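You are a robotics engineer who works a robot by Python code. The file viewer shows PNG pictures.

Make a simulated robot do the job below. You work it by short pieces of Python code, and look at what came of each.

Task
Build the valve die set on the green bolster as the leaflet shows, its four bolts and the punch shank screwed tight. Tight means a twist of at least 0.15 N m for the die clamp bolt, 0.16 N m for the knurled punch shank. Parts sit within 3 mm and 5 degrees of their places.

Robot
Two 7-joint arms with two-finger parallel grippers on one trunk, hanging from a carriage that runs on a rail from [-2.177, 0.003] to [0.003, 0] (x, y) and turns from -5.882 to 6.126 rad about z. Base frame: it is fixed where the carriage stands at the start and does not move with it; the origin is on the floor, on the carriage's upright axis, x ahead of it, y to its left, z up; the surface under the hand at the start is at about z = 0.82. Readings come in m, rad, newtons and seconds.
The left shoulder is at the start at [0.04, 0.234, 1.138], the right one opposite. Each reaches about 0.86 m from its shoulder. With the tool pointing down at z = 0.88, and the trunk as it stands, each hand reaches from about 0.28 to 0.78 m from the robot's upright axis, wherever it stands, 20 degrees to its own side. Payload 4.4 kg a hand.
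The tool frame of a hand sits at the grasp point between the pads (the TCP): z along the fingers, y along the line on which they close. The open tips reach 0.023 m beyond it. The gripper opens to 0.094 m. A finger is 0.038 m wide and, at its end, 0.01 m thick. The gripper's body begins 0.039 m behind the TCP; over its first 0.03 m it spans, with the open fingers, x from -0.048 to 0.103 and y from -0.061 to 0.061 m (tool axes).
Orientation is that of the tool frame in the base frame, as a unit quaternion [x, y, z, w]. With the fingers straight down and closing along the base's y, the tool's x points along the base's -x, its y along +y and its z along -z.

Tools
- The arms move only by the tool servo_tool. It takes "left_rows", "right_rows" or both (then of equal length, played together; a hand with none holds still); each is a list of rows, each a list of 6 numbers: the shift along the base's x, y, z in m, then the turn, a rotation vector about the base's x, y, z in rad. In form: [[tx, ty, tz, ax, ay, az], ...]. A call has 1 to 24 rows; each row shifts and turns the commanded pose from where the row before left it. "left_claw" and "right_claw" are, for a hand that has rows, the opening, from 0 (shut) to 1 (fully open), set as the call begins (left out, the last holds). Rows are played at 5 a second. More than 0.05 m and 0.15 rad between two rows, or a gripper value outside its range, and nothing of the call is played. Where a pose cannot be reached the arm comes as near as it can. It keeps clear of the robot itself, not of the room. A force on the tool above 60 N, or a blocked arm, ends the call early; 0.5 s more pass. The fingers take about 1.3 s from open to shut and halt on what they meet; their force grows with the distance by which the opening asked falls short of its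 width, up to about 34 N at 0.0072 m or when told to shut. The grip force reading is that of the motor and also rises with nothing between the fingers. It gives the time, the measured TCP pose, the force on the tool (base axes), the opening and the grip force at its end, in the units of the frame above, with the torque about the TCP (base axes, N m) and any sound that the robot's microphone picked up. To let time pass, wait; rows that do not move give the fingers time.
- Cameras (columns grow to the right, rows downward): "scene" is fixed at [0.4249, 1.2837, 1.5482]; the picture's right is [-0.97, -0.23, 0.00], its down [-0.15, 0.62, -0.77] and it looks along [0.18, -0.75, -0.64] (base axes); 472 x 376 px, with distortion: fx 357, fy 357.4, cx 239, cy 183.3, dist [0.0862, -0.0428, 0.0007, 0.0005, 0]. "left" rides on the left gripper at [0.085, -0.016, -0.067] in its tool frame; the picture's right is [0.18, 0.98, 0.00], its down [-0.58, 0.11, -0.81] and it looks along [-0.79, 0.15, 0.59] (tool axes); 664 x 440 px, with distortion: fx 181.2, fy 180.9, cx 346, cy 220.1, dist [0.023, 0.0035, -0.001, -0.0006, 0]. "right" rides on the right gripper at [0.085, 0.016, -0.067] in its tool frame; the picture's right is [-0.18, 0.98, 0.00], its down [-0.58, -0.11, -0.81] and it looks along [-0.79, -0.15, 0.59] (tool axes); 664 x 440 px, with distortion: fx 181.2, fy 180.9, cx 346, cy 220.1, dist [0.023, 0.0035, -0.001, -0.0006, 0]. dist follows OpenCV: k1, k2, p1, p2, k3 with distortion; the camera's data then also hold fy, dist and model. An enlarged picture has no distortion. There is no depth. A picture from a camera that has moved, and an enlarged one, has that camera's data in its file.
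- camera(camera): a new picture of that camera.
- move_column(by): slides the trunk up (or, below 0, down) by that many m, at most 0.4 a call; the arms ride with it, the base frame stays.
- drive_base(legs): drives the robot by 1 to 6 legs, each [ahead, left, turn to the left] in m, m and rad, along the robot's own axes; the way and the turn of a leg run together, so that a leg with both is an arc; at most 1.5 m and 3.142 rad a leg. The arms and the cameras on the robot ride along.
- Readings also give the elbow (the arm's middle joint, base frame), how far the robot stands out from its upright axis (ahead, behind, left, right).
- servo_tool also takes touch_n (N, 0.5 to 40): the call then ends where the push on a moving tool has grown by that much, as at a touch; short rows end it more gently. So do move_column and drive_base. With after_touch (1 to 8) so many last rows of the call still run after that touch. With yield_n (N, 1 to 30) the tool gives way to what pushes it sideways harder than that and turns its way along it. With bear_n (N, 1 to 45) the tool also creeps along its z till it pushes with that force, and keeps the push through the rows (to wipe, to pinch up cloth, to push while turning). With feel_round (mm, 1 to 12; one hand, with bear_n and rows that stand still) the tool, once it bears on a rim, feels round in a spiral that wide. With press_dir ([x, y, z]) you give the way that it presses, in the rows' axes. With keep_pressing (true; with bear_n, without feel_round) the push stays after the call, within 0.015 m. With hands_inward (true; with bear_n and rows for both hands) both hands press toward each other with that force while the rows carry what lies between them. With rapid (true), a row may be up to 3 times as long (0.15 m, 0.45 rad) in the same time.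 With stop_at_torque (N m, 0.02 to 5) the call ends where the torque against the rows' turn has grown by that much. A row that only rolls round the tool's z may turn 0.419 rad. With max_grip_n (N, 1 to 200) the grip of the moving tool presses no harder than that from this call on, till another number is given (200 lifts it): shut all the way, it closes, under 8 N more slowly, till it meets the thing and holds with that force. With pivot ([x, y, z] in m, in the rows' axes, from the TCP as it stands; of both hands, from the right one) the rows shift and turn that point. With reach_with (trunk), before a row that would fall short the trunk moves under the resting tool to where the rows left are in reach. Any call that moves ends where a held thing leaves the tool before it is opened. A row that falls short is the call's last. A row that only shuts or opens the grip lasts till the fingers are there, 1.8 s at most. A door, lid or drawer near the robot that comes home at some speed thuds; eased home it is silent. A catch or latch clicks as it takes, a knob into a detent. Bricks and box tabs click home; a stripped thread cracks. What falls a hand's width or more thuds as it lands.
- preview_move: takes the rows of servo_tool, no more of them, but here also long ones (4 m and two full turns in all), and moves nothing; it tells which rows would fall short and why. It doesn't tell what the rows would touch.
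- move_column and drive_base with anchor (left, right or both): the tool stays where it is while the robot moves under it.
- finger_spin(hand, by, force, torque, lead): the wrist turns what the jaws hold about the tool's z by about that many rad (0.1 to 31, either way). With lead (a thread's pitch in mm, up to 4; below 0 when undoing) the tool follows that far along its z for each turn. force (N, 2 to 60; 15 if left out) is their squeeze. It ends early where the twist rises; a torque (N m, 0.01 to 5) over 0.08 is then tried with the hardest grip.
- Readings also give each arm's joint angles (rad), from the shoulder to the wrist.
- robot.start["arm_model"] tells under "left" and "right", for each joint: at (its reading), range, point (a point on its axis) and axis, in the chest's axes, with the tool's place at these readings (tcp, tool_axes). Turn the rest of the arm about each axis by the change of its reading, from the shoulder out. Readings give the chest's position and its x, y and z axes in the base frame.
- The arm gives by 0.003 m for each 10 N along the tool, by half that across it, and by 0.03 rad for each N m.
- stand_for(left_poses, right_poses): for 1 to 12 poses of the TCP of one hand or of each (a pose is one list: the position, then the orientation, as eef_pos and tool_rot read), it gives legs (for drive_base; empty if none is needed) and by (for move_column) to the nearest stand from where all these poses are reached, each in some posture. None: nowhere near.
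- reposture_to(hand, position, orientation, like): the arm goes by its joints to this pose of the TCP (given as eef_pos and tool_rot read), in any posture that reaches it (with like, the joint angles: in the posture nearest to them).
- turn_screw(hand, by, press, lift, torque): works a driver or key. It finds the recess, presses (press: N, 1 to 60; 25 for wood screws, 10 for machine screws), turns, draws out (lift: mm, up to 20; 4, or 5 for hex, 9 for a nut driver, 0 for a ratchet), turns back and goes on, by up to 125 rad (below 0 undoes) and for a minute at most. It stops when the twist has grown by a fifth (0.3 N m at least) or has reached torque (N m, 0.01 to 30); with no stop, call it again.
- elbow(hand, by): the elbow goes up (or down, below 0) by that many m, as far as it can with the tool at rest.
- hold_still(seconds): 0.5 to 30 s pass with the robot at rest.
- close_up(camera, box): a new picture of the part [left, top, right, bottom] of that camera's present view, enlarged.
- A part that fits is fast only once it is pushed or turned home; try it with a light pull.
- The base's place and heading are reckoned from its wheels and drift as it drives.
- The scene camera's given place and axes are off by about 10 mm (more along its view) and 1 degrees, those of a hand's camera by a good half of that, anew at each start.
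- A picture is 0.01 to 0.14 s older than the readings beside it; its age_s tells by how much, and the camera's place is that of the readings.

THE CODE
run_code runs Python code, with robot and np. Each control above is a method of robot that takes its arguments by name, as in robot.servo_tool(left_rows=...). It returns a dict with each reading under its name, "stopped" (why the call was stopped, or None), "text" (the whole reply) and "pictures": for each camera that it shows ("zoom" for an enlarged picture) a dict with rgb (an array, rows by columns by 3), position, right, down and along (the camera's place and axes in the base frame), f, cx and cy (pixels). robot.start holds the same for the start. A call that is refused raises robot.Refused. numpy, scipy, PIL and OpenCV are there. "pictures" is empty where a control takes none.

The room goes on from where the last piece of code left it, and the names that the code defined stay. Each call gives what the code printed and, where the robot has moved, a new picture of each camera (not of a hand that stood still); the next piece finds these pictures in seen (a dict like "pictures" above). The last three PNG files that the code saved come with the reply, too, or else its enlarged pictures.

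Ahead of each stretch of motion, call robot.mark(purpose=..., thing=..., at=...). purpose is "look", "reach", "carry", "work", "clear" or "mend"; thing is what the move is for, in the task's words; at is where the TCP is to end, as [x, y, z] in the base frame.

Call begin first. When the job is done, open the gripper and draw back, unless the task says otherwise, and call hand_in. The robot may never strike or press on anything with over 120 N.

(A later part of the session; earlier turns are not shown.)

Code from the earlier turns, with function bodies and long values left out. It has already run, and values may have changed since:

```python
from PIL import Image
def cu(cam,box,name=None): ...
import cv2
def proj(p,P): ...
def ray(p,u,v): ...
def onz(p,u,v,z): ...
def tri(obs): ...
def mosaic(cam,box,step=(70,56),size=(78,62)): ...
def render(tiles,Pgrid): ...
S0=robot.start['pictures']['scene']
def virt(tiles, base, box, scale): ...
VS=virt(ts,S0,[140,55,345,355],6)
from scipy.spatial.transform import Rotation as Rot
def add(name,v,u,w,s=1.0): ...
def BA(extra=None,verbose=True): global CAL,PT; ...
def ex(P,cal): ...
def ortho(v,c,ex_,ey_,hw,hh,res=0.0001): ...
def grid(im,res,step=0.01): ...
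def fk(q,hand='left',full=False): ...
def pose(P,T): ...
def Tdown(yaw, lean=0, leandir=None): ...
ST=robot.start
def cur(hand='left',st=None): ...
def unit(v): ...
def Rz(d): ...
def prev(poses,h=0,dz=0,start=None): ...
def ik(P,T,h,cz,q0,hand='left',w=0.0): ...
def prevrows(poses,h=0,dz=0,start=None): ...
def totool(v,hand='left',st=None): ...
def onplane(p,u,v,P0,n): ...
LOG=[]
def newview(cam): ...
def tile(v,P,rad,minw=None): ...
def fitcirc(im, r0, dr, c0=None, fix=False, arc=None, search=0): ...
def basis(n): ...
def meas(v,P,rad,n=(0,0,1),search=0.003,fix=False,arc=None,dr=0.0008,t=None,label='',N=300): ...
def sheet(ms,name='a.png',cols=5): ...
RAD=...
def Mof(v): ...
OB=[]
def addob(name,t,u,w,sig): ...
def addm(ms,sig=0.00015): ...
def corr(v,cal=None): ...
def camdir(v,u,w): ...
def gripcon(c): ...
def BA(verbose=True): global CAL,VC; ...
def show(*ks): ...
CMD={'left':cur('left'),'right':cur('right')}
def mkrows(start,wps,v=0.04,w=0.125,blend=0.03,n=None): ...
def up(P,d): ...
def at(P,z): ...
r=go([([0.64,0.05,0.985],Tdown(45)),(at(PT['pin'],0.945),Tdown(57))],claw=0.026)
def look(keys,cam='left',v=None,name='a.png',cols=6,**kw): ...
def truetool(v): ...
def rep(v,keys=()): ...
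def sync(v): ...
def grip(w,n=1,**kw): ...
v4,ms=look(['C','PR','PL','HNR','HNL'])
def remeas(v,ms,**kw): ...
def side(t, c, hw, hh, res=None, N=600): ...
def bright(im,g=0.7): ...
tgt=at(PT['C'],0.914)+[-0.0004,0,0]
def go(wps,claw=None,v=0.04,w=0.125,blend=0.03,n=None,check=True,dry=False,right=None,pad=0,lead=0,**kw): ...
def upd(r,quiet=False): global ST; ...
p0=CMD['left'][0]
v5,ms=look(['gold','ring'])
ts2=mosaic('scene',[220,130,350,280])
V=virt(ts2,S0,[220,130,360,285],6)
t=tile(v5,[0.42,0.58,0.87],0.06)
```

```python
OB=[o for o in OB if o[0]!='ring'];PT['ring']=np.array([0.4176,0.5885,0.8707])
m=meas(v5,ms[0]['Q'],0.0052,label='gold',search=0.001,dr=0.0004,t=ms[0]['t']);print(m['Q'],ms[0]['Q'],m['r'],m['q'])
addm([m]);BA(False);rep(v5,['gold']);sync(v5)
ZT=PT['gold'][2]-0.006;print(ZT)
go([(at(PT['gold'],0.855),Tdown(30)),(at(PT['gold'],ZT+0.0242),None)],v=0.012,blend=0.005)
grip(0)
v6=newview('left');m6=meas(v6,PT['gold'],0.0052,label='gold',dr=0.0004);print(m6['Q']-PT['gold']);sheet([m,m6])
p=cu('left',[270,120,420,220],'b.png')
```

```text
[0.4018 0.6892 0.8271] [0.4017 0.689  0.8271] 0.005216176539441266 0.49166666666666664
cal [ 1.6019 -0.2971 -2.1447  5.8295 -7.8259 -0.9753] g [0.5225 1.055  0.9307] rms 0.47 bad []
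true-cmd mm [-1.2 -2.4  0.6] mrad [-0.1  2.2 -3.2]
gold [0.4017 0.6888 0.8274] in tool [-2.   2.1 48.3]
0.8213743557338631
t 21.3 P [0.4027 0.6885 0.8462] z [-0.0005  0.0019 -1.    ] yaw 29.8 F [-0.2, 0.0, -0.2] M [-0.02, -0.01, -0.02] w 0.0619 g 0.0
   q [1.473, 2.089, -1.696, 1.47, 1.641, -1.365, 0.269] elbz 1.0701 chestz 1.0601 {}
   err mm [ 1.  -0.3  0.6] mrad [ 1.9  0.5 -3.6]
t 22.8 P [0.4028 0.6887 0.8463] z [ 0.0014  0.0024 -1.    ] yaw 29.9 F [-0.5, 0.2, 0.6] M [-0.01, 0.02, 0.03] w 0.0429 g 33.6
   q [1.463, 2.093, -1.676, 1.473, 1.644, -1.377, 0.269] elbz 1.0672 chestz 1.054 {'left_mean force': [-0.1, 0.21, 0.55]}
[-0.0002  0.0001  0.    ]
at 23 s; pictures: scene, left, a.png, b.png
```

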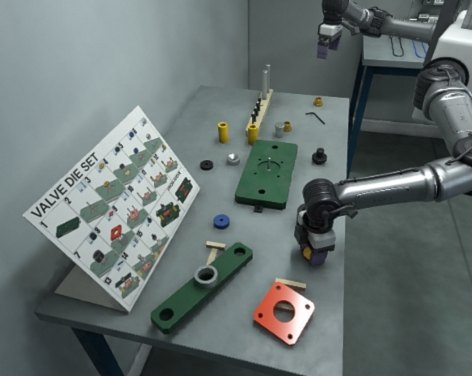

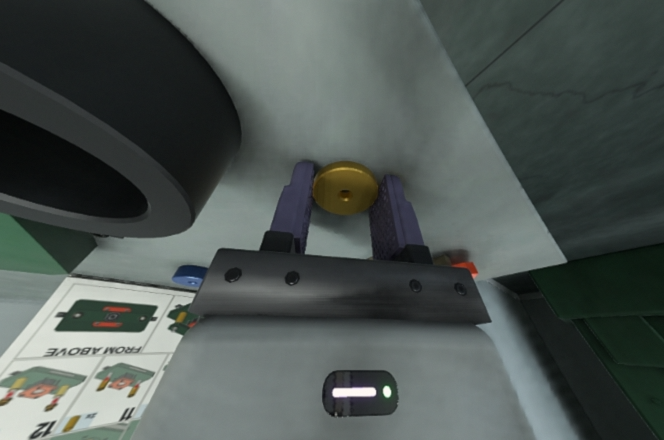

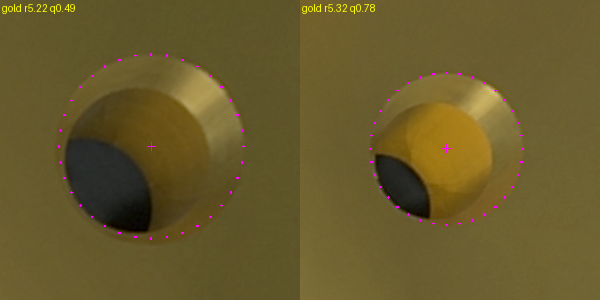

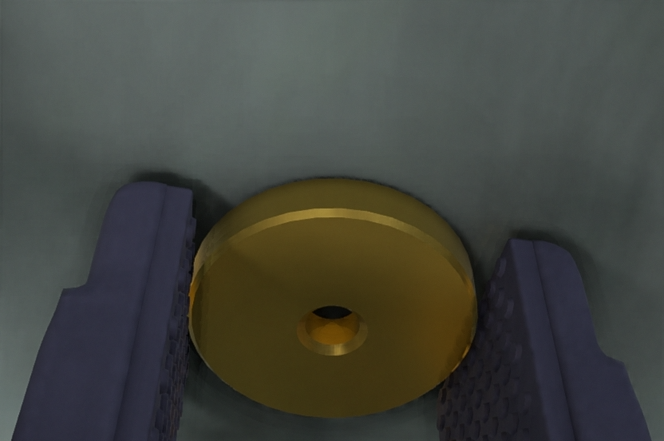

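```python
def intool(v,Q):
    P,T=truetool(v);return T.T@(np.asarray(Q)-P)
H=intool(v6,m6['Q']);print(H)
PINTOP=at(PT['C'],0.8856)
robot.mark(purpose='carry',thing='gold disc',at=at(PT['C'],0.873).tolist())
p0=CMD['left'][0];T=Tdown(15);tgt=at(PT['C']-T@H,0.916)
go([(at(p0,0.925),Tdown(30)),(at(tgt,0.94)+[-0.01,0.015,0],Tdown(16)),(tgt,T)],blend=0.025)
def bol(keys=('PR','PL','HNR','HNL'),v=None,add=True,name='a.png',extra=()):
    v=v or newview('left')
    ms=[meas(v,PT[k],RAD[k],label=k,fix=True,search=0.0025,dr=0.0003) for k in keys]
    print([(m['name'],np.round((m['Q']-PT[m['name']])[:2]*1000,1).tolist(),round(float(m['q']),2)) for m in ms])
    if add: addm(ms);BA(False)
    return v,ms
v7,ms=bol();rep(v7,['C'])
P,T=truetool(v7);m=meas(v7,P+T@H,0.0053,label='held',dr=0.0004,fix=True);print('held',m['Q'],intool(v7,m['Q']),(m['Q']-PT['C'])*1000)
sheet(ms+[m])
```

```text
[ 0.0008 -0.0001  0.0177]
t 25.7 P [0.567  0.3993 0.9144] z [ 0.0042 -0.0015 -1.    ] yaw 14.9 F [0.8, 0.5, -1.2] M [0.03, -0.03, 0.03] w 0.0429 g 33.7
   q [1.335, 1.62, -1.281, 1.801, 1.595, -1.616, 0.822] elbz 1.0586 chestz 1.0542 {}
   err mm [ 1.8 -1.3 -1.6] mrad [-1.5 -4.2 -0.9]
[('PR', [-0.1, -0.5], 0.82), ('PL', [0.3, -0.7], 0.57), ('HNR', [0.1, -0.5], 1.0), ('HNL', [0.2, -0.5], 0.96)]
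cal [ 1.5954 -0.2976 -2.0468  5.832  -7.7142 -1.0109] g [0.4719 1.0187 0.697 ] rms 0.47 bad []
true-cmd mm [ 1.6  0.3 -1.2] mrad [-4.5 -3.7  0.2]
C [0.5646 0.4002 0.8427] in tool [ 2.6  0.2 72.1]
held [0.5661 0.4005 0.8971] [ 0.0008 -0.0002  0.0177] [ 1.5797  0.3441 54.4083]
at 26 s; pictures: scene, left, a.png
```

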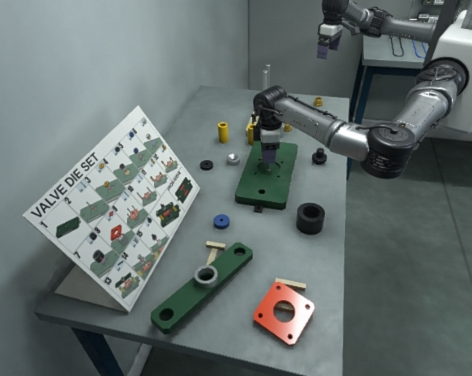

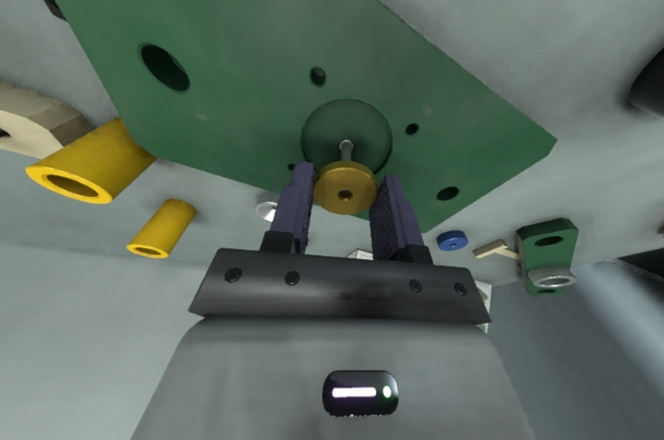

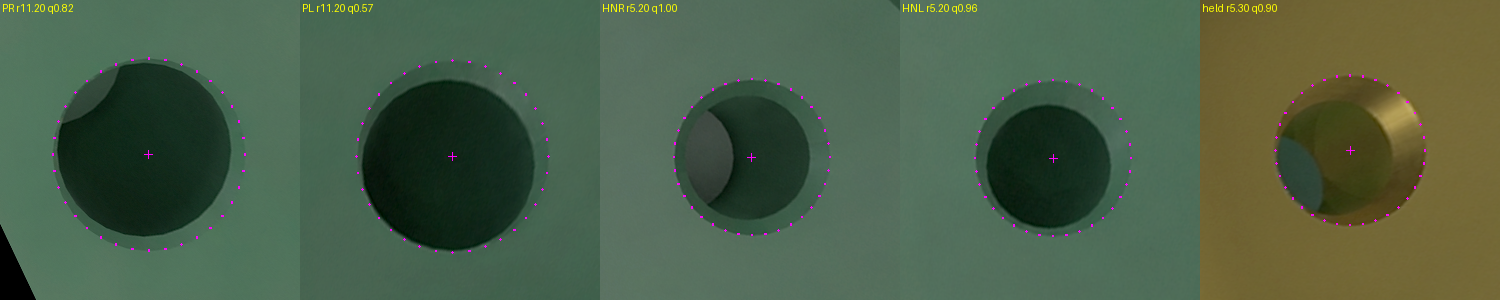

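```python
sync(v7);T=Tdown(15);tgt=PT['C']-T@H
go([(at(tgt,0.911),T),(at(tgt,0.8735),None)],v=0.005,blend=0.002,touch_n=8)
p=cu('left',[270,110,420,210],'b.png')
```

```text
t 28.0 P [0.5642 0.4    0.8742] z [-0.0008  0.006  -1.    ] yaw 15.1 F [-0.3, -0.2, -1.3] M [0.01, 0.03, 0.01] w 0.0429 g 33.5
   q [1.269, 1.623, -1.333, 1.812, 1.566, -1.506, 0.831] elbz 1.0573 chestz 1.0541 {}
   err mm [-1.1 -0.5  0.7] mrad [6.  0.8 1.1]
at 28 s; pictures: scene, left, b.png
```

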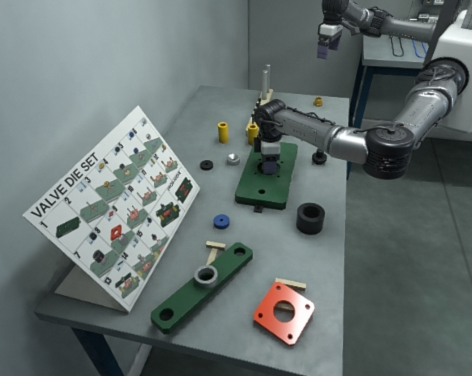

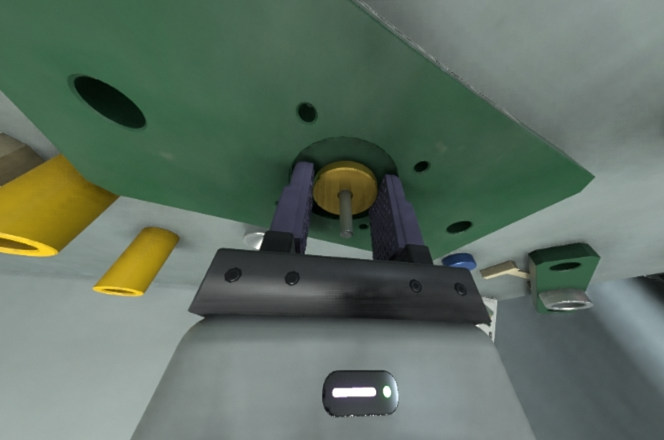

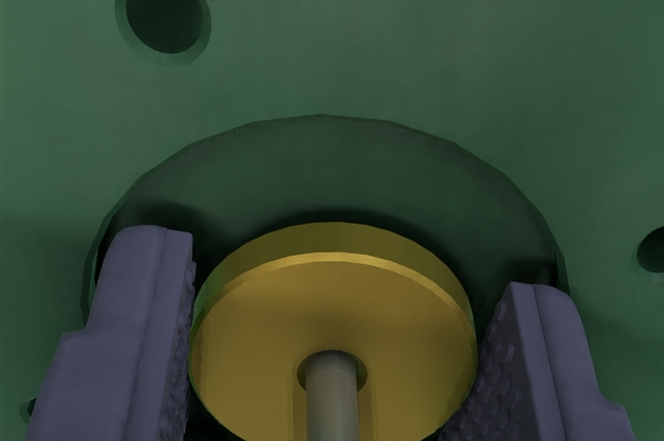

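```python
print('leaflet corner',onz(corr(VS),361,802,0.821),onz(corr(VS),8,1422,0.821));show('black','blue','conehole')
robot.mark(purpose='reach',thing='black disc',at=at(PT['black'],0.846).tolist())
p0=CMD['left'][0]
go([(at(p0,0.93),None),(at(PT['black'],0.915)+[-0.02,0,0],Tdown(5)),(at(PT['black'],0.878),Tdown(5))],claw=0.060,lead=2,blend=0.02)
v8=newview('left');m=meas(v8,PT['black'],0.0212,label='black');m2=meas(v8,m['Q'],0.0053,label='black',search=0.001,dr=0.0004,t=m['t']);print(m['Q']-PT['black'],m2['Q']-PT['black'])
vs=newview('scene');t=tile(vs,PT['C'],0.04)
sheet([m,m2,cv2.resize(t['rgb'][:,48:424],(300,300))])
```

```text
leaflet corner [0.7565 0.513  0.821 ] [0.7746 0.8871 0.821 ]
black [0.7711 0.4006 0.8309]
blue [0.6523 0.6365 0.8346]
conehole [0.6914 0.357  0.8291]
t 31.3 P [0.7702 0.4008 0.8791] z [-0.0022  0.0039 -1.    ] yaw 4.8 F [0.9, 0.5, -0.4] M [-0.01, -0.01, -0.02] w 0.0598 g 0.0
   q [1.422, 1.0, -1.288, 0.724, 1.395, -1.618, 0.171] elbz 1.0293 chestz 1.0569 {}
   err mm [-0.9  0.2  1.1] mrad [ 3.9  2.2 -3.2]
[ 0.0015 -0.0001  0.    ] [ 0.0016 -0.0001  0.    ]
at 31 s; pictures: scene, left, a.png
```

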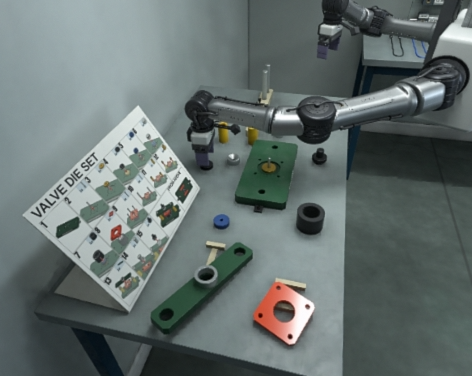

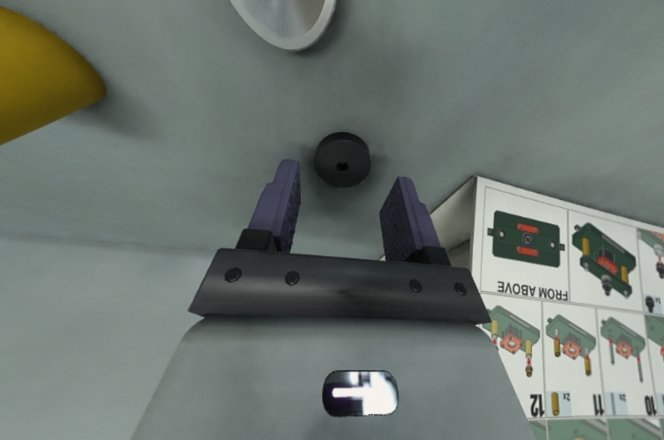

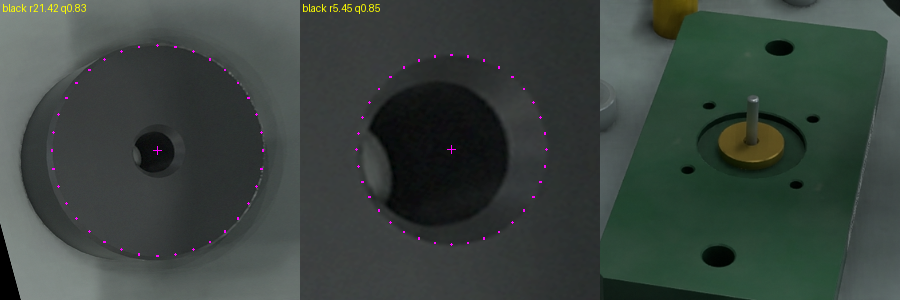

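```python
addm([m2]);BA(False);rep(v8,['black']);sync(v8)
go([(at(PT['black'],0.857),Tdown(5)),(at(PT['black'],ZT+0.0255),None)],v=0.012,blend=0.005)
grip(0)
def heldfit(v,Hguess,r,**kw):
    # fit a held circle of known radius; depth from its apparent size
    P,T=truetool(v);m=meas(v,P+T@Hguess,r,n=-T[:,2],label='held',**kw)
    c=corr(v)['position'];Q2=c+(m['Q']-c)*r/m['r']
    print('held in tool',np.round(intool(v,m['Q'])*1000,2),'r',round(m['r']*1000,2),'q',round(m['q'],2),'by size',np.round(intool(v,Q2)*1000,2))
    return m,intool(v,m['Q']),intool(v,Q2)
v9=newview('left');m,H,H2=heldfit(v9,intool(v9,PT['black']),0.0212)
robot.mark(purpose='carry',thing='black disc',at=at(PT['C'],0.874).tolist())
p0=CMD['left'][0];T=Tdown(15);tgt=at(PT['C']-T@H,0.917)
go([(at(p0,0.915),Tdown(5)),(at(tgt,0.935)+[0.015,0,0],Tdown(14)),(tgt,T)],blend=0.025)
v10,ms=bol();rep(v10,['C']);m2,H,H2=heldfit(v10,H,0.0212);print((m2['Q']-PT['C'])*1000)
sheet(ms+[m,m2],cols=6)
```

```text
cal [ 1.6069 -0.3821 -2.3122  5.0245 -8.0016 -0.9761] g [0.318  1.0146 0.6563] rms 0.47 bad []
true-cmd mm [-0.4  1.7  2.4] mrad [ 5.2  3.  -4. ]
black [0.7717 0.4004 0.8314] in tool [-0.9 -2.3 49. ]
t 32.6 P [0.7715 0.3988 0.8453] z [ 0.0061 -0.0017 -1.    ] yaw 5.4 F [0.6, -1.1, 0.3] M [-0.01, 0.01, 0.03] w 0.0598 g 0.1
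   q [1.354, 0.99, -1.272, 0.714, 1.405, -1.55, 0.178] elbz 1.0154 chestz 1.0569 {}
   err mm [-0.2 -1.6 -1.6] mrad [-1.7 -6.1  6.8]
t 34.2 P [0.7714 0.3992 0.8455] z [ 0.008   0.0004 -1.    ] yaw 5.4 F [0.1, 0.1, -0.1] M [0.01, -0.02, -0.01] w 0.0432 g 34.3
   q [1.354, 0.99, -1.271, 0.716, 1.403, -1.55, 0.178] elbz 1.0154 chestz 1.0569 {'left_mean force': [-0.04, 0.17, 0.1]}
held in tool [ 1.55 -0.1  14.22] r 21.05 q 0.88 by size [ 0.93  0.01 14.81]
t 36.6 P [0.5659 0.3992 0.9172] z [ 0.004   0.0005 -1.    ] yaw 15.1 F [0.0, 0.0, -1.2] M [-0.02, -0.06, -0.01] w 0.043 g 34.1
   q [1.339, 1.618, -1.283, 1.806, 1.59, -1.618, 0.831] elbz 1.0627 chestz 1.0547 {}
   err mm [-0.2 -1.4  0.2] mrad [ 0.5 -4.   1.1]
[('PR', [-0.1, 1.4], 0.83), ('PL', [0.3, 1.5], 0.71), ('HNR', [0.1, 1.3], 1.0), ('HNL', [0.1, 1.3], 0.97)]
cal [ 1.6051 -0.3583 -2.4665  5.2006 -8.0651 -1.0277] g [0.3339 1.2818 0.5807] rms 0.47 bad []
true-cmd mm [ 0.7 -0.9 -0.8] mrad [-0.8 -7.6  1.1]
C [0.5646 0.4003 0.8429] in tool [ 2.5  1.4 73.3]
held in tool [ 1.55 -0.14 14.22] r 21.04 q 0.8 by size [ 0.92 -0.03 14.83]
[ 0.8443 -1.1694 59.0619]
at 37 s; pictures: scene, left, a.png
```

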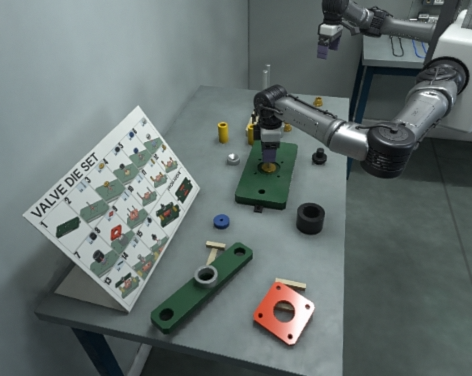

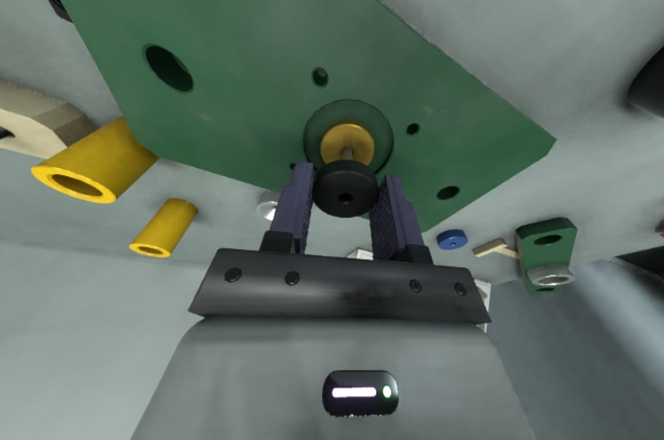

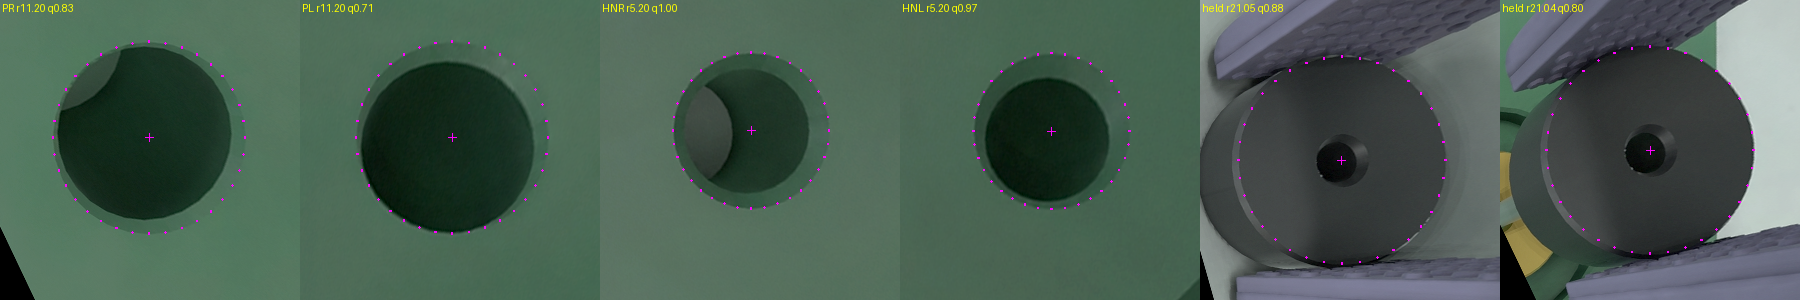

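```python
def sync(v,kp=0.9,kr=0.5):
    P,T=truetool(v);Pc,Tc=CMD['left']
    CMD['left']=(Pc+kp*(P-Pc),Rot.from_rotvec(kr*Rot.from_matrix(T@Tc.T).as_rotvec()).as_matrix()@Tc)
H=(H+H2)/2
sync(v10);T=Tdown(15);tgt=PT['C']-T@H
r=go([(at(tgt,0.912),T),(at(tgt,0.8725),None)],v=0.005,blend=0.002,touch_n=6)
assert cur()[0][2]<0.877
robot.mark(purpose='reach',thing='blue disc',at=at(PT['blue'],0.848).tolist())
p0=CMD['left'][0]
go([(at(p0,0.93),None),(at(PT['blue'],0.92)+[-0.008,-0.02,0],Tdown(25)),(at(PT['blue'],0.882),Tdown(25))],claw=0.060,lead=2,blend=0.02)
v11=newview('left');m=meas(v11,PT['blue'],0.0212,label='blue');print(m['Q']-PT['blue'])
vs=newview('scene');t=tile(vs,PT['C'],0.04)
sheet([m,cv2.resize(t['rgb'][:,48:424],(300,300))])
```

```text
t 39.3 P [0.5651 0.4012 0.8788] z [ 0.0037  0.0025 -1.    ] yaw 15.1 F [-0.1, 0.3, -0.4] M [0.03, 0.0, 0.0] w 0.043 g 33.4
   q [1.272, 1.623, -1.33, 1.81, 1.567, -1.506, 0.829] elbz 1.0601 chestz 1.0546 {'stopped in row 11 (left hand)': "the force on the tool changed by as much as was asked; the commanded pose now lies on the row's line, as far along as the tool got"}
STOPPED stopped in row 11 (left hand): the force on the tool changed by as much as was asked; the commanded pose now lies on the row's line, as far along as the tool got
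Traceback (most recent call last):
  File "code28", line 8, in <module>
    assert cur()[0][2]<0.877
           ^^^^^^^^^^^^^^^^^
AssertionError
at 39 s; pictures: scene, left
```

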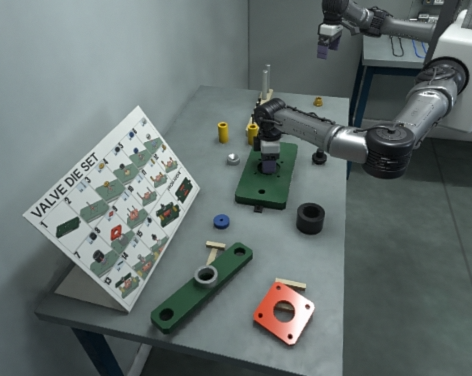

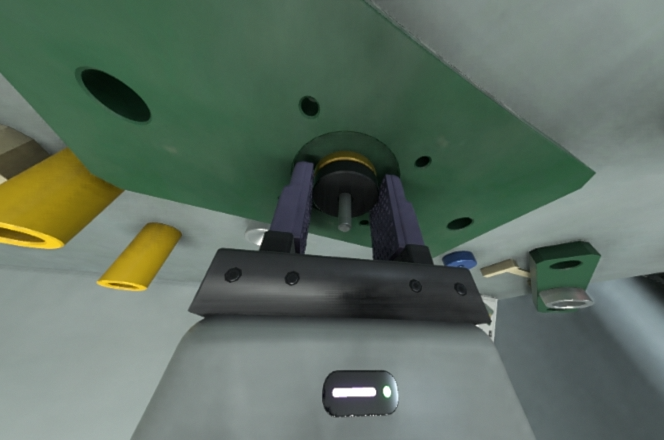

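```python
v=newview('left');m2,Ha,Hb=heldfit(v,H,0.0212);print(m2['Q'])
p=cu('left',[290,130,400,203]);vs=newview('scene');t=tile(vs,PT['C'],0.04)
Image.fromarray(np.hstack([bright(p['rgb']),cv2.resize(bright(t['rgb']),(552,440))])).save('a.png')
```

```text
held in tool [ 1.1  -0.06 14.52] r 21.22 q 0.69 by size [ 1.19 -0.07 14.44]
[0.5654 0.4006 0.8625]
Traceback (most recent call last):
  File "code29", line 4, in <module>
    Image.fromarray(np.hstack([bright(p['rgb']),cv2.resize(bright(t['rgb']),(552,440))])).save('a.png')
                    ~~~~~~~~~^^^^^^^^^^^^^^^^^^^^^^^^^^^^^^^^^^^^^^^^^^^^^^^^^^^^^^^^^^^
ValueError: all the input array dimensions except for the concatenation axis must match exactly, but along dimension 0, the array at index 0 has size 441 and the array at index 1 has size 440
at 39 s; pictures: 226_zoom.png, 227_zoom.png, 229_zoom.png
```

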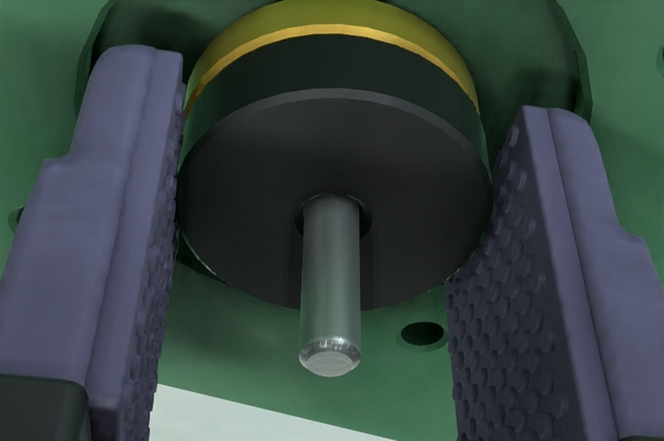

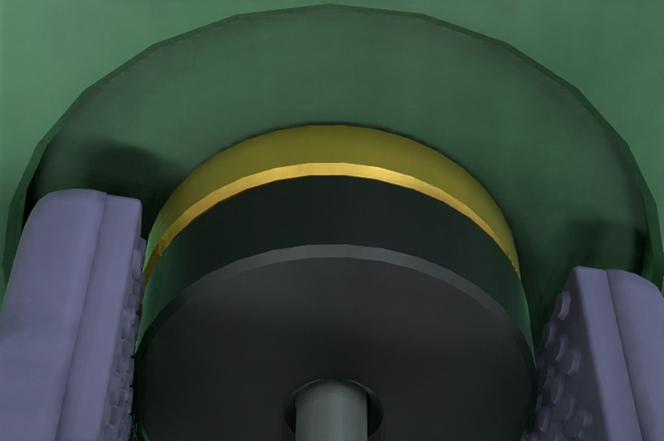

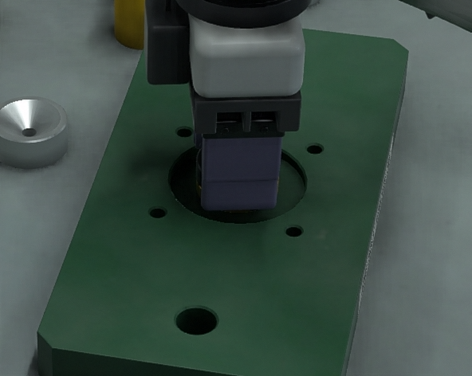

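```python
def sq(t): 
    h,w=t['rgb'].shape[:2];return cv2.resize(bright(t['rgb'][:,(w-h)//2:(w+h)//2]),(300,300))
CMD['left']=(truetool(v)[0],Tdown(15))
robot.mark(purpose='reach',thing='blue disc',at=at(PT['blue'],0.848).tolist())
p0=CMD['left'][0]
go([(at(p0,0.93),None),(at(PT['blue'],0.92)+[-0.008,-0.02,0],Tdown(25)),(at(PT['blue'],0.882),Tdown(25))],claw=0.060,lead=2,blend=0.02)
v11=newview('left');m=meas(v11,PT['blue'],0.0212,label='blue');print(m['Q']-PT['blue'])
vs=newview('scene');t=tile(vs,PT['C'],0.04)
sheet([m,sq(t)])
```

```text
t 42.4 P [0.6512 0.637  0.8831] z [ 0.0004 -0.002  -1.    ] yaw 25.0 F [0.0, -0.5, 0.4] M [0.03, 0.0, -0.02] w 0.0601 g 0.0
   q [1.288, 1.356, -1.15, 0.653, 1.424, -1.609, 0.096] elbz 1.0358 chestz 1.0547 {}
   err mm [-1.3  0.3  1.1] mrad [-2.  -0.4 -0.7]
[0.0002 0.0001 0.    ]
at 42 s; pictures: scene, left, a.png
```

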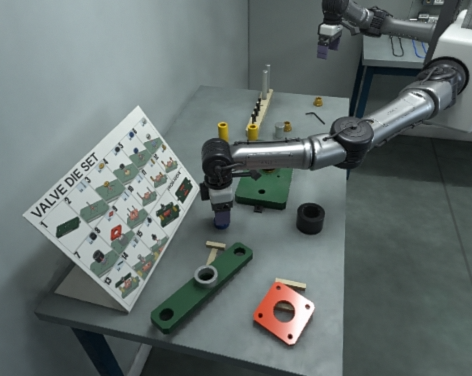

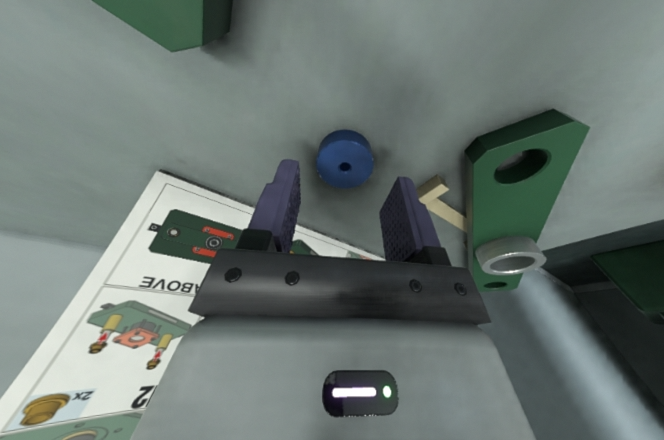

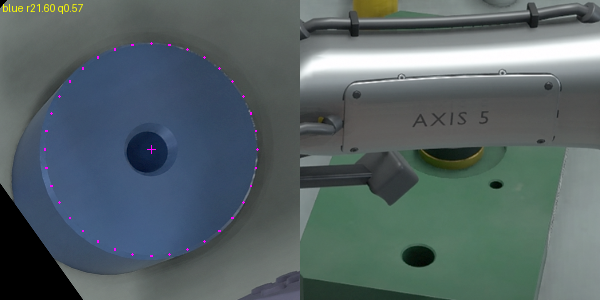

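```python
m=meas(v11,m['Q'],0.0053,label='blue',search=0.001,dr=0.0004,t=m['t'])
bn=unit(PT['boss']-(PT['barL']+PT['barR'])/2);bd=unit(PT['barL']-PT['barR']);bn=unit(bn-bd*(bn@bd))
mb=[meas(v11,PT['barR'],0.0155,n=bn,label='barR',dr=0.0015),meas(v11,PT['boss'],0.025,n=bn,label='boss',dr=0.001),meas(v11,PT['barL'],0.0155,n=bn,label='barL',dr=0.0015)]
print([(k['name'],k['Q']-PT[k['name']],k['r'],k['q']) for k in mb])
tb=tile(v11,PT['barR']+0.06*bd,0.07);Image.fromarray(bright(tb['rgb'])).save('b.png')
addm([m]);BA(False);rep(v11,['blue']);sync(v11)
go([(at(PT['blue'],0.862),Tdown(25)),(at(PT['blue'],0.848),None)],v=0.012,blend=0.005)
grip(0)
v12=newview('left');m1,H,H2=heldfit(v12,intool(v12,PT['blue']),0.0212);H=(H+H2)/2
robot.mark(purpose='carry',thing='blue disc',at=at(PT['C'],0.889).tolist())
p0=CMD['left'][0];T=Tdown(10);tgt=at(PT['C']-T@H,0.920)
go([(at(p0,0.918),Tdown(25)),(at(tgt,0.938)+[0.005,0.015,0],Tdown(11)),(tgt,T)],blend=0.025)
v13,ms=bol();rep(v13,['C']);m2,H,H2=heldfit(v13,H,0.0212);H=(H+H2)/2;print((m2['Q']-PT['C'])*1000)
sheet(ms+[m2,m]+mb,cols=5)
```

```text
[('barR', array([-0.0003,  0.0019,  0.0002]), np.float64(0.015564123196851312), np.float64(0.575)), ('boss', array([-0.0002, -0.0017, -0.0002]), np.float64(0.024987976951512864), np.float64(0.3)), ('barL', array([ 0.0009, -0.0001, -0.    ]), np.float64(0.015457887158012086), np.float64(0.5))]
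cal [ 1.609  -0.3696 -2.4894  5.1109 -8.0791 -0.9241] g [0.3255 1.3032 0.5691] rms 0.47 bad []
true-cmd mm [-1.2  0.1  2. ] mrad [-1.8 -0.8 -1.3]
blue [0.6526 0.6369 0.8349] in tool [-1.2 -0.4 49.1]
t 43.8 P [0.6521 0.6355 0.8478] z [ 0.0024 -0.0015 -1.    ] yaw 25.0 F [-0.2, -0.5, -0.8] M [-0.01, -0.01, -0.02] w 0.0601 g 0.2
   q [1.269, 1.353, -1.286, 0.644, 1.541, -1.511, 0.098] elbz 1.0263 chestz 1.0542 {}
   err mm [-0.5 -1.4 -0.2] mrad [-1.5 -2.4 -0.7]
t 45.2 P [0.6523 0.6353 0.8479] z [ 0.0026  0.0067 -1.    ] yaw 25.2 F [-0.8, 0.1, 0.5] M [0.0, -0.01, -0.02] w 0.0429 g 34.7
   q [1.269, 1.354, -1.286, 0.651, 1.536, -1.511, 0.103] elbz 1.0263 chestz 1.0542 {'left_mean force': [-0.31, -0.03, 0.35]}
held in tool [-2.08  0.21 14.14] r 21.59 q 0.88 by size [-0.47 -0.06 12.65]
t 47.6 P [0.5639 0.3971 0.9168] z [-0.0025  0.0058 -1.    ] yaw 10.3 F [-0.2, -0.9, -1.2] M [0.03, 0.01, 0.0] w 0.0429 g 33.7
   q [1.262, 1.62, -1.203, 1.815, 1.595, -1.632, 0.757] elbz 1.0589 chestz 1.0542 {}
   err mm [ 0.5 -2.9 -3.2] mrad [5.8 2.5 5.7]
[('PR', [-1.2, -0.7], 0.78), ('PL', [-0.7, -2.3], 0.5), ('HNR', [-0.8, -1.1], 0.98), ('HNL', [-0.6, -1.5], 0.67)]
cal [ 1.5888 -0.3679 -2.4306  5.1586 -7.8282 -1.0098] g [0.2148 1.197  0.3951] rms 0.47 bad []
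true-cmd mm [ 0.5 -1.9 -2.5] mrad [5.7 3.  6.5]
C [0.5646 0.4002 0.8428] in tool [-1.2  1.4 74.7]
held in tool [-1.35  0.08 13.4 ] r 21.37 q 0.82 by size [-0.63 -0.04 12.74]
[ 0.5255 -1.646  61.3336]
at 48 s; pictures: scene, left, b.png, a.png
```

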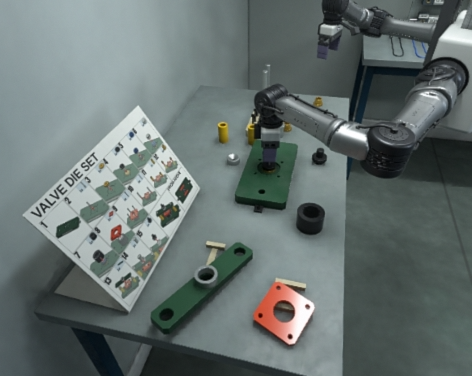

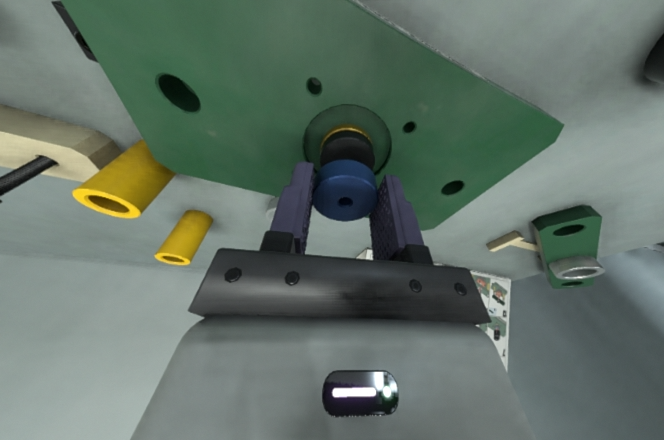

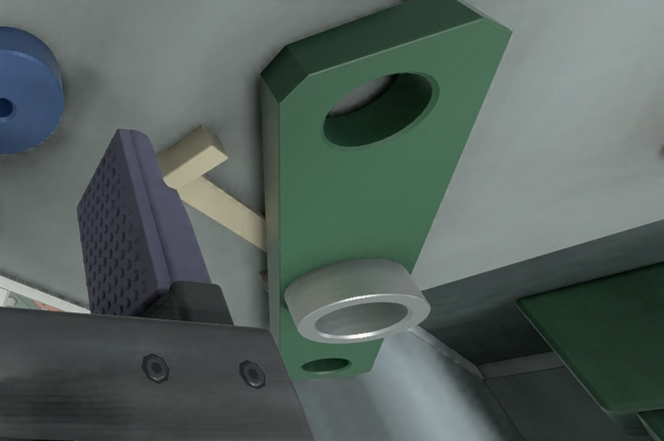

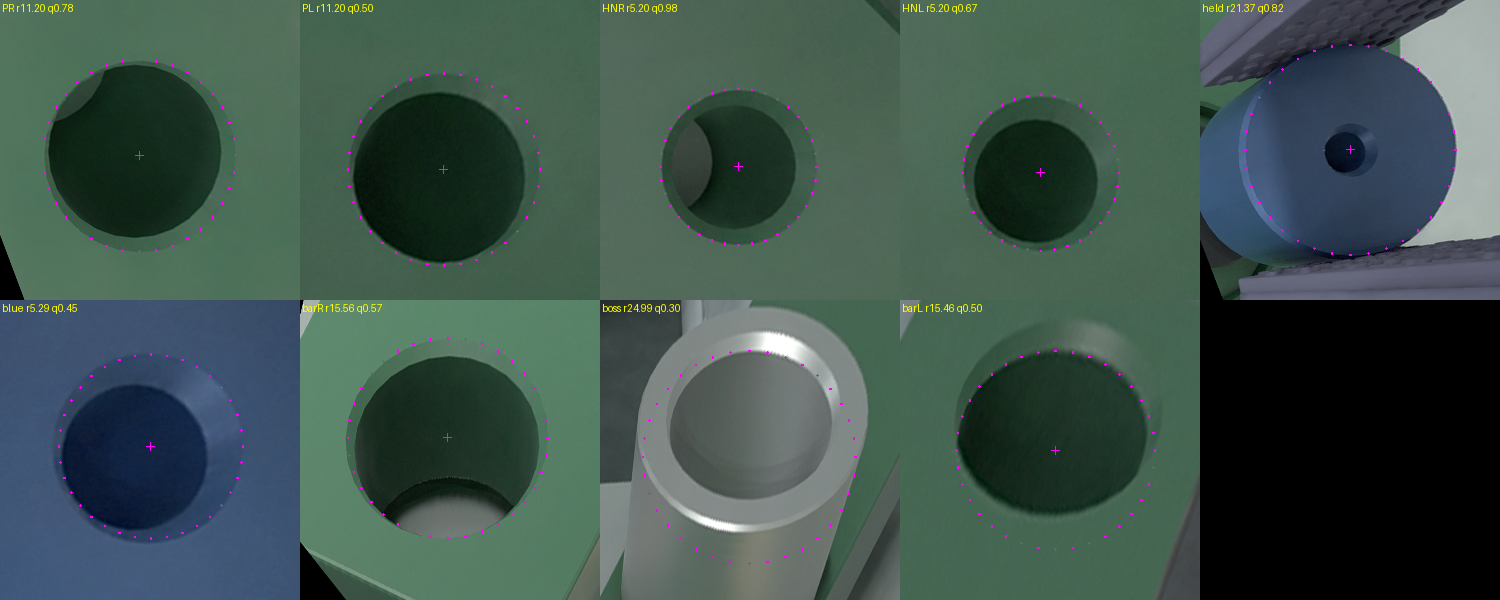

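```python
sync(v13);T=Tdown(10);tgt=PT['C']-T@H
r=go([(at(tgt,0.914),T),(at(tgt,0.888),None)],v=0.005,blend=0.002,touch_n=6)
v=newview('left');m2,Ha,Hb=heldfit(v,H,0.0212);print(m2['Q'])
assert cur()[0][2]<0.894
CMD['left']=(truetool(v)[0],Tdown(10))
PT['cone']=at(PT['conehole'],0.8385)
robot.mark(purpose='reach',thing='silver die insert',at=at(PT['cone'],0.85).tolist())
p0=CMD['left'][0]
go([(at(p0,0.93),None),(at(PT['cone'],0.925)+[-0.015,0.005,0],Tdown(0)),(at(PT['cone'],0.885),Tdown(0))],claw=0.060,lead=2,blend=0.02)
v14=newview('left');m=meas(v14,PT['cone'],0.0212,label='cone');print(m['Q']-PT['cone'],m['r'])
vs=newview('scene');t=tile(vs,PT['C'],0.04)
sheet([m2,m,sq(t)])
```

```text
t 50.0 P [0.5626 0.4006 0.8907] z [ 0.002   0.0002 -1.    ] yaw 10.0 F [-0.9, -0.9, -0.6] M [0.04, -0.04, 0.01] w 0.0429 g 34.3
   q [1.218, 1.63, -1.237, 1.815, 1.587, -1.548, 0.74] elbz 1.0602 chestz 1.0541 {'stopped in row 8 (left hand)': "the force on the tool changed by as much as was asked; the commanded pose now lies on the row's line, as far along as the tool got"}
STOPPED stopped in row 8 (left hand): the force on the tool changed by as much as was asked; the commanded pose now lies on the row's line, as far along as the tool got
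held in tool [-1.06  0.06 13.07] r 21.3 q 0.83 by size [-0.63 -0.01 12.68]
[0.563  0.4013 0.8788]
t 52.6 P [0.6926 0.3557 0.8835] z [ 0.004 -0.    -1.   ] yaw -0.1 F [-0.8, 0.0, -0.1] M [0.01, -0.02, -0.01] w 0.0599 g 0.0
   q [1.248, 1.236, -1.138, 1.342, 1.438, -1.667, 0.454] elbz 1.0173 chestz 1.0542 {}
   err mm [ 1.  -1.2 -1.5] mrad [ 0. -4. -2.]
[-0.0023  0.      0.    ] 0.021218161090808613
at 53 s; pictures: scene, left, a.png
```

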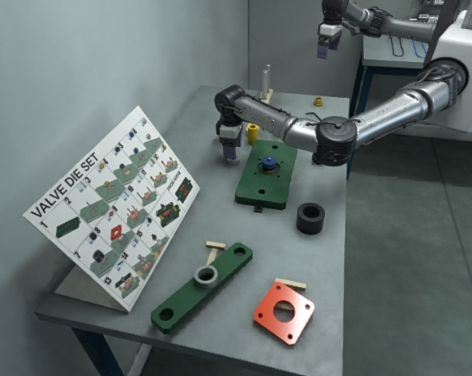

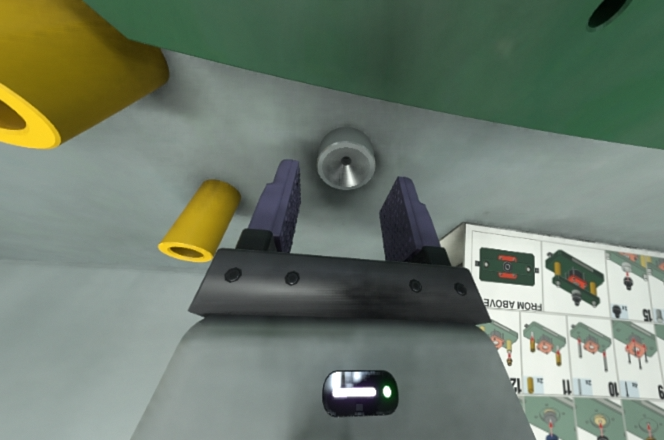

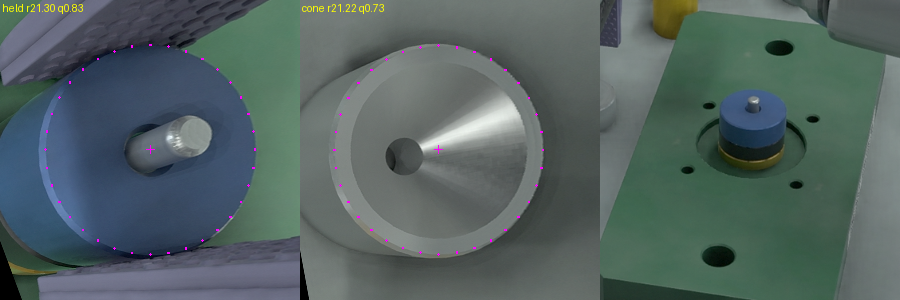

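```python
PT['cone']=m['Q'];rep(v14,['cone']);sync(v14)
go([(at(PT['cone'],0.865),Tdown(0)),(at(PT['cone'],0.849),None)],v=0.012,blend=0.005)
grip(0)
v15=newview('left');m1,H,H2=heldfit(v15,intool(v15,PT['cone']),0.0212);H=(H+H2)/2
robot.mark(purpose='carry',thing='silver die insert',at=at(PT['C'],0.906).tolist())
p0=CMD['left'][0];T=Tdown(15);tgt=at(PT['C']-T@H,0.921)
go([(at(p0,0.92),Tdown(0)),(at(tgt,0.938)+[0.015,-0.005,0],Tdown(14)),(tgt,T)],blend=0.025)
v16,ms=bol();rep(v16,['C']);m2,H,H2=heldfit(v16,H,0.0212);H=(H+H2)/2;print((m2['Q']-PT['C'])*1000)
vs=newview('scene');t=tile(vs,up(PT['C'],0.04),0.03)
sheet(ms+[m2,sq(t)],cols=6)
```

```text
true-cmd mm [-0.9 -0.2 -2. ] mrad [ 2.6 -0.6 -0.9]
cone [0.6893 0.3569 0.8385] in tool [ 1.5  0.1 44.5]
t 54.1 P [0.6913 0.3567 0.8505] z [ 0.004 -0.    -1.   ] yaw -0.1 F [-0.6, -0.2, -0.4] M [-0.04, -0.01, 0.06] w 0.0599 g 0.1
   q [1.229, 1.244, -1.213, 1.342, 1.456, -1.576, 0.457] elbz 1.0151 chestz 1.0532 {}
   err mm [ 2.  -0.2  1.5] mrad [ 0. -4. -2.]
t 55.2 P [0.6913 0.3567 0.8505] z [ 0.004 -0.    -1.   ] yaw -0.1 F [-0.3, -0.7, -0.4] M [0.01, -0.01, 0.01] w 0.0434 g 33.5
   q [1.229, 1.244, -1.211, 1.342, 1.454, -1.576, 0.457] elbz 1.0151 chestz 1.0532 {'left_mean force': [0.01, -0.12, 0.18]}
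held in tool [-0.73  2.51 13.31] r 21.04 q 0.37 by size [-1.4   2.64 13.93]
t 57.3 P [0.565  0.3966 0.9219] z [ 0.006   0.0008 -1.    ] yaw 14.9 F [0.1, 0.3, -1.9] M [0.03, 0.01, -0.01] w 0.0434 g 33.7
   q [1.216, 1.618, -1.145, 1.81, 1.602, -1.634, 0.834] elbz 1.0636 chestz 1.0532 {}
   err mm [ 0.8 -0.8  0.9] mrad [ 0.8 -6.  -0.9]
[('PR', [-0.5, -0.2], 0.93), ('PL', [-0.4, -0.6], 0.6), ('HNR', [-0.4, -0.4], 1.0), ('HNL', [-0.4, -0.5], 0.95)]
cal [ 1.5864 -0.3651 -2.3457  5.2036 -7.7682 -1.0196] g [0.1817 1.1572 0.3823] rms 0.46 bad []
true-cmd mm [1.8 0.4 0.8] mrad [-0.7 -4.5 -0.5]
C [0.5646 0.4001 0.8427] in tool [ 1.1  2.8 79.1]
held in tool [-0.1   0.2  13.62] r 20.81 q 0.52 by size [-1.72  0.48 15.13]
[ 1.5441 -2.1218 65.4652]
at 57 s; pictures: scene, left, a.png
```

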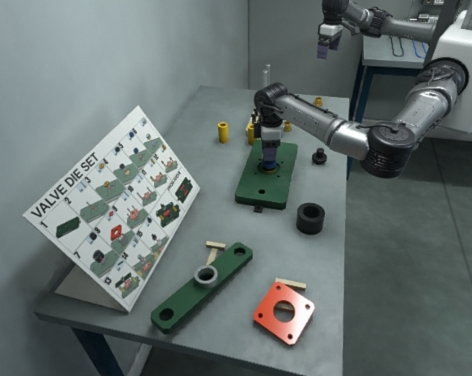

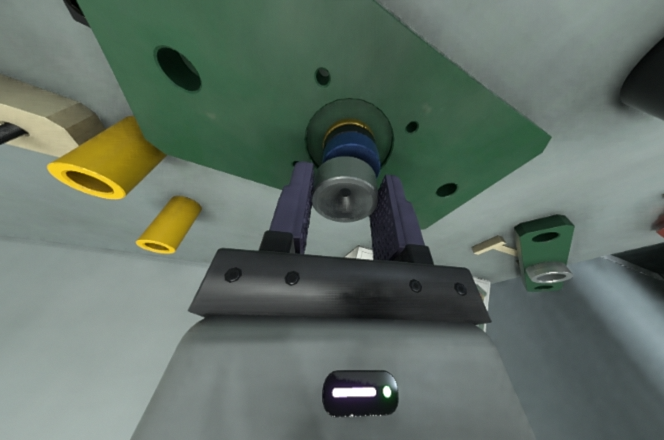

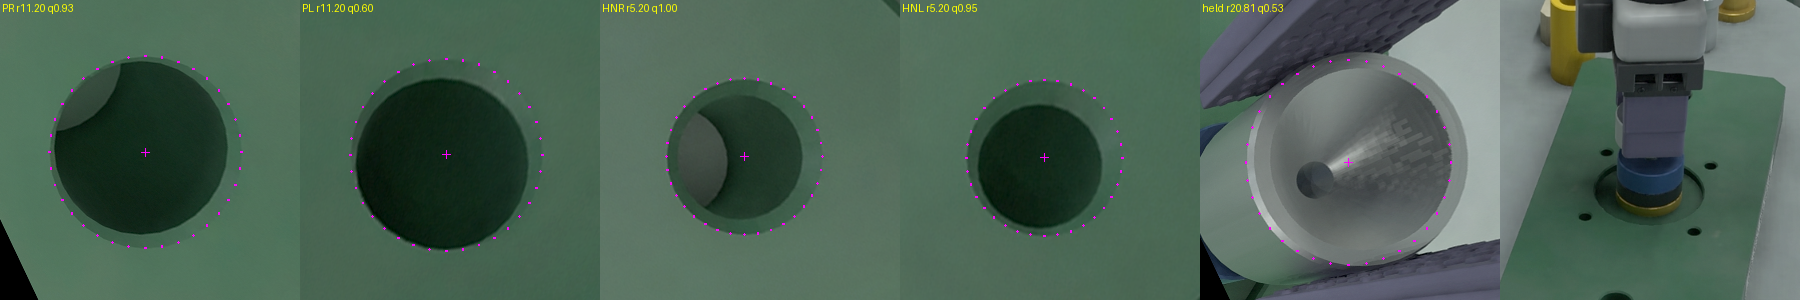

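```python
ma=meas(v14,PT['cone'],0.018,label='rim',dr=0.0006,search=0.001);print(ma['r'],ma['Q']-PT['cone'])
m2,Ha,Hb=heldfit(v16,np.array([-0.0008,0,0.0115]),ma['r'],dr=0.0006,search=0.003)
m3,Hc,Hd=heldfit(v16,Hb,0.0212,dr=0.0005,search=0.0005)
print((m2['Q']-PT['C'])*1000);sheet([ma,m2,m3])
```

```text
0.018 [-0.001   0.0008  0.    ]
held in tool [-0.31 -0.04 11.5 ] r 17.96 q 0.98 by size [-0.52 -0.01 11.69]
held in tool [-0.51 -0.02 11.69] r 21.2 q 0.95 by size [-0.51 -0.02 11.69]
[ 1.8004 -2.2983 67.5873]
at 57 s; pictures: a.png
```

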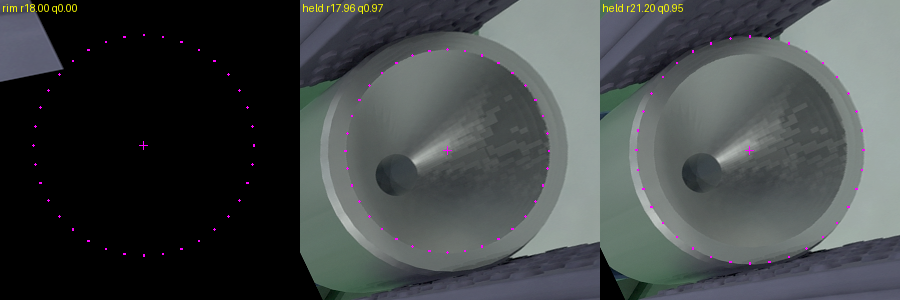

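```python
H=Hd;sync(v16);T=Tdown(15);tgt=PT['C']-T@H
r=go([(at(tgt,0.919),T),(at(tgt,0.905),None)],v=0.004,blend=0.001,touch_n=6)
v=newview('left');m2,Ha,Hb=heldfit(v,H,0.018,dr=0.0005,search=0.001);print(m2['Q'])
assert m2['Q'][2]<0.899
CMD['left']=(truetool(v)[0],Tdown(15))
vs=newview('scene');mr=meas(vs,PT['ring'],0.0352,label='ring',search=0.004);print('ring by scene',mr['Q'],mr['q']);assert mr['q']>0.4
robot.mark(purpose='reach',thing='black die ring',at=at(PT['ring'],0.868).tolist())
p0=CMD['left'][0]
go([(at(p0,0.945),None),(at(PT['ring'],0.935)+[0.012,-0.015,0],Tdown(25)),(at(PT['ring'],0.905),Tdown(25))],claw=0.092,lead=2,blend=0.02)
v17=newview('left');m=meas(v17,PT['ring'],0.0352,label='ring');print(m['Q']-PT['ring'],m['r'])
vs=newview('scene');t=tile(vs,up(PT['C'],0.03),0.04)
sheet([m2,mr,m,sq(t)])
```

```text
t 59.2 P [0.563  0.3989 0.9114] z [-0.0037 -0.0025 -1.    ] yaw 14.9 F [-0.2, -0.6, -1.9] M [0.0, -0.01, 0.0] w 0.0433 g 34.3
   q [1.197, 1.627, -1.159, 1.81, 1.604, -1.604, 0.827] elbz 1.0587 chestz 1.0531 {'stopped in row 7 (left hand)': "the force on the tool changed by as much as was asked; the commanded pose now lies on the row's line, as far along as the tool got"}
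STOPPED stopped in row 7 (left hand): the force on the tool changed by as much as was asked; the commanded pose now lies on the row's line, as far along as the tool got
held in tool [-0.5   0.   11.69] r 18.02 q 0.97 by size [-0.39 -0.02 11.59]
[0.5637 0.3996 0.9006]
Traceback (most recent call last):
  File "code35", line 5, in <module>
    assert m2['Q'][2]<0.899
           ^^^^^^^^^^^^^^^^
AssertionError
at 59 s; pictures: scene, left, 288_zoom.png
```

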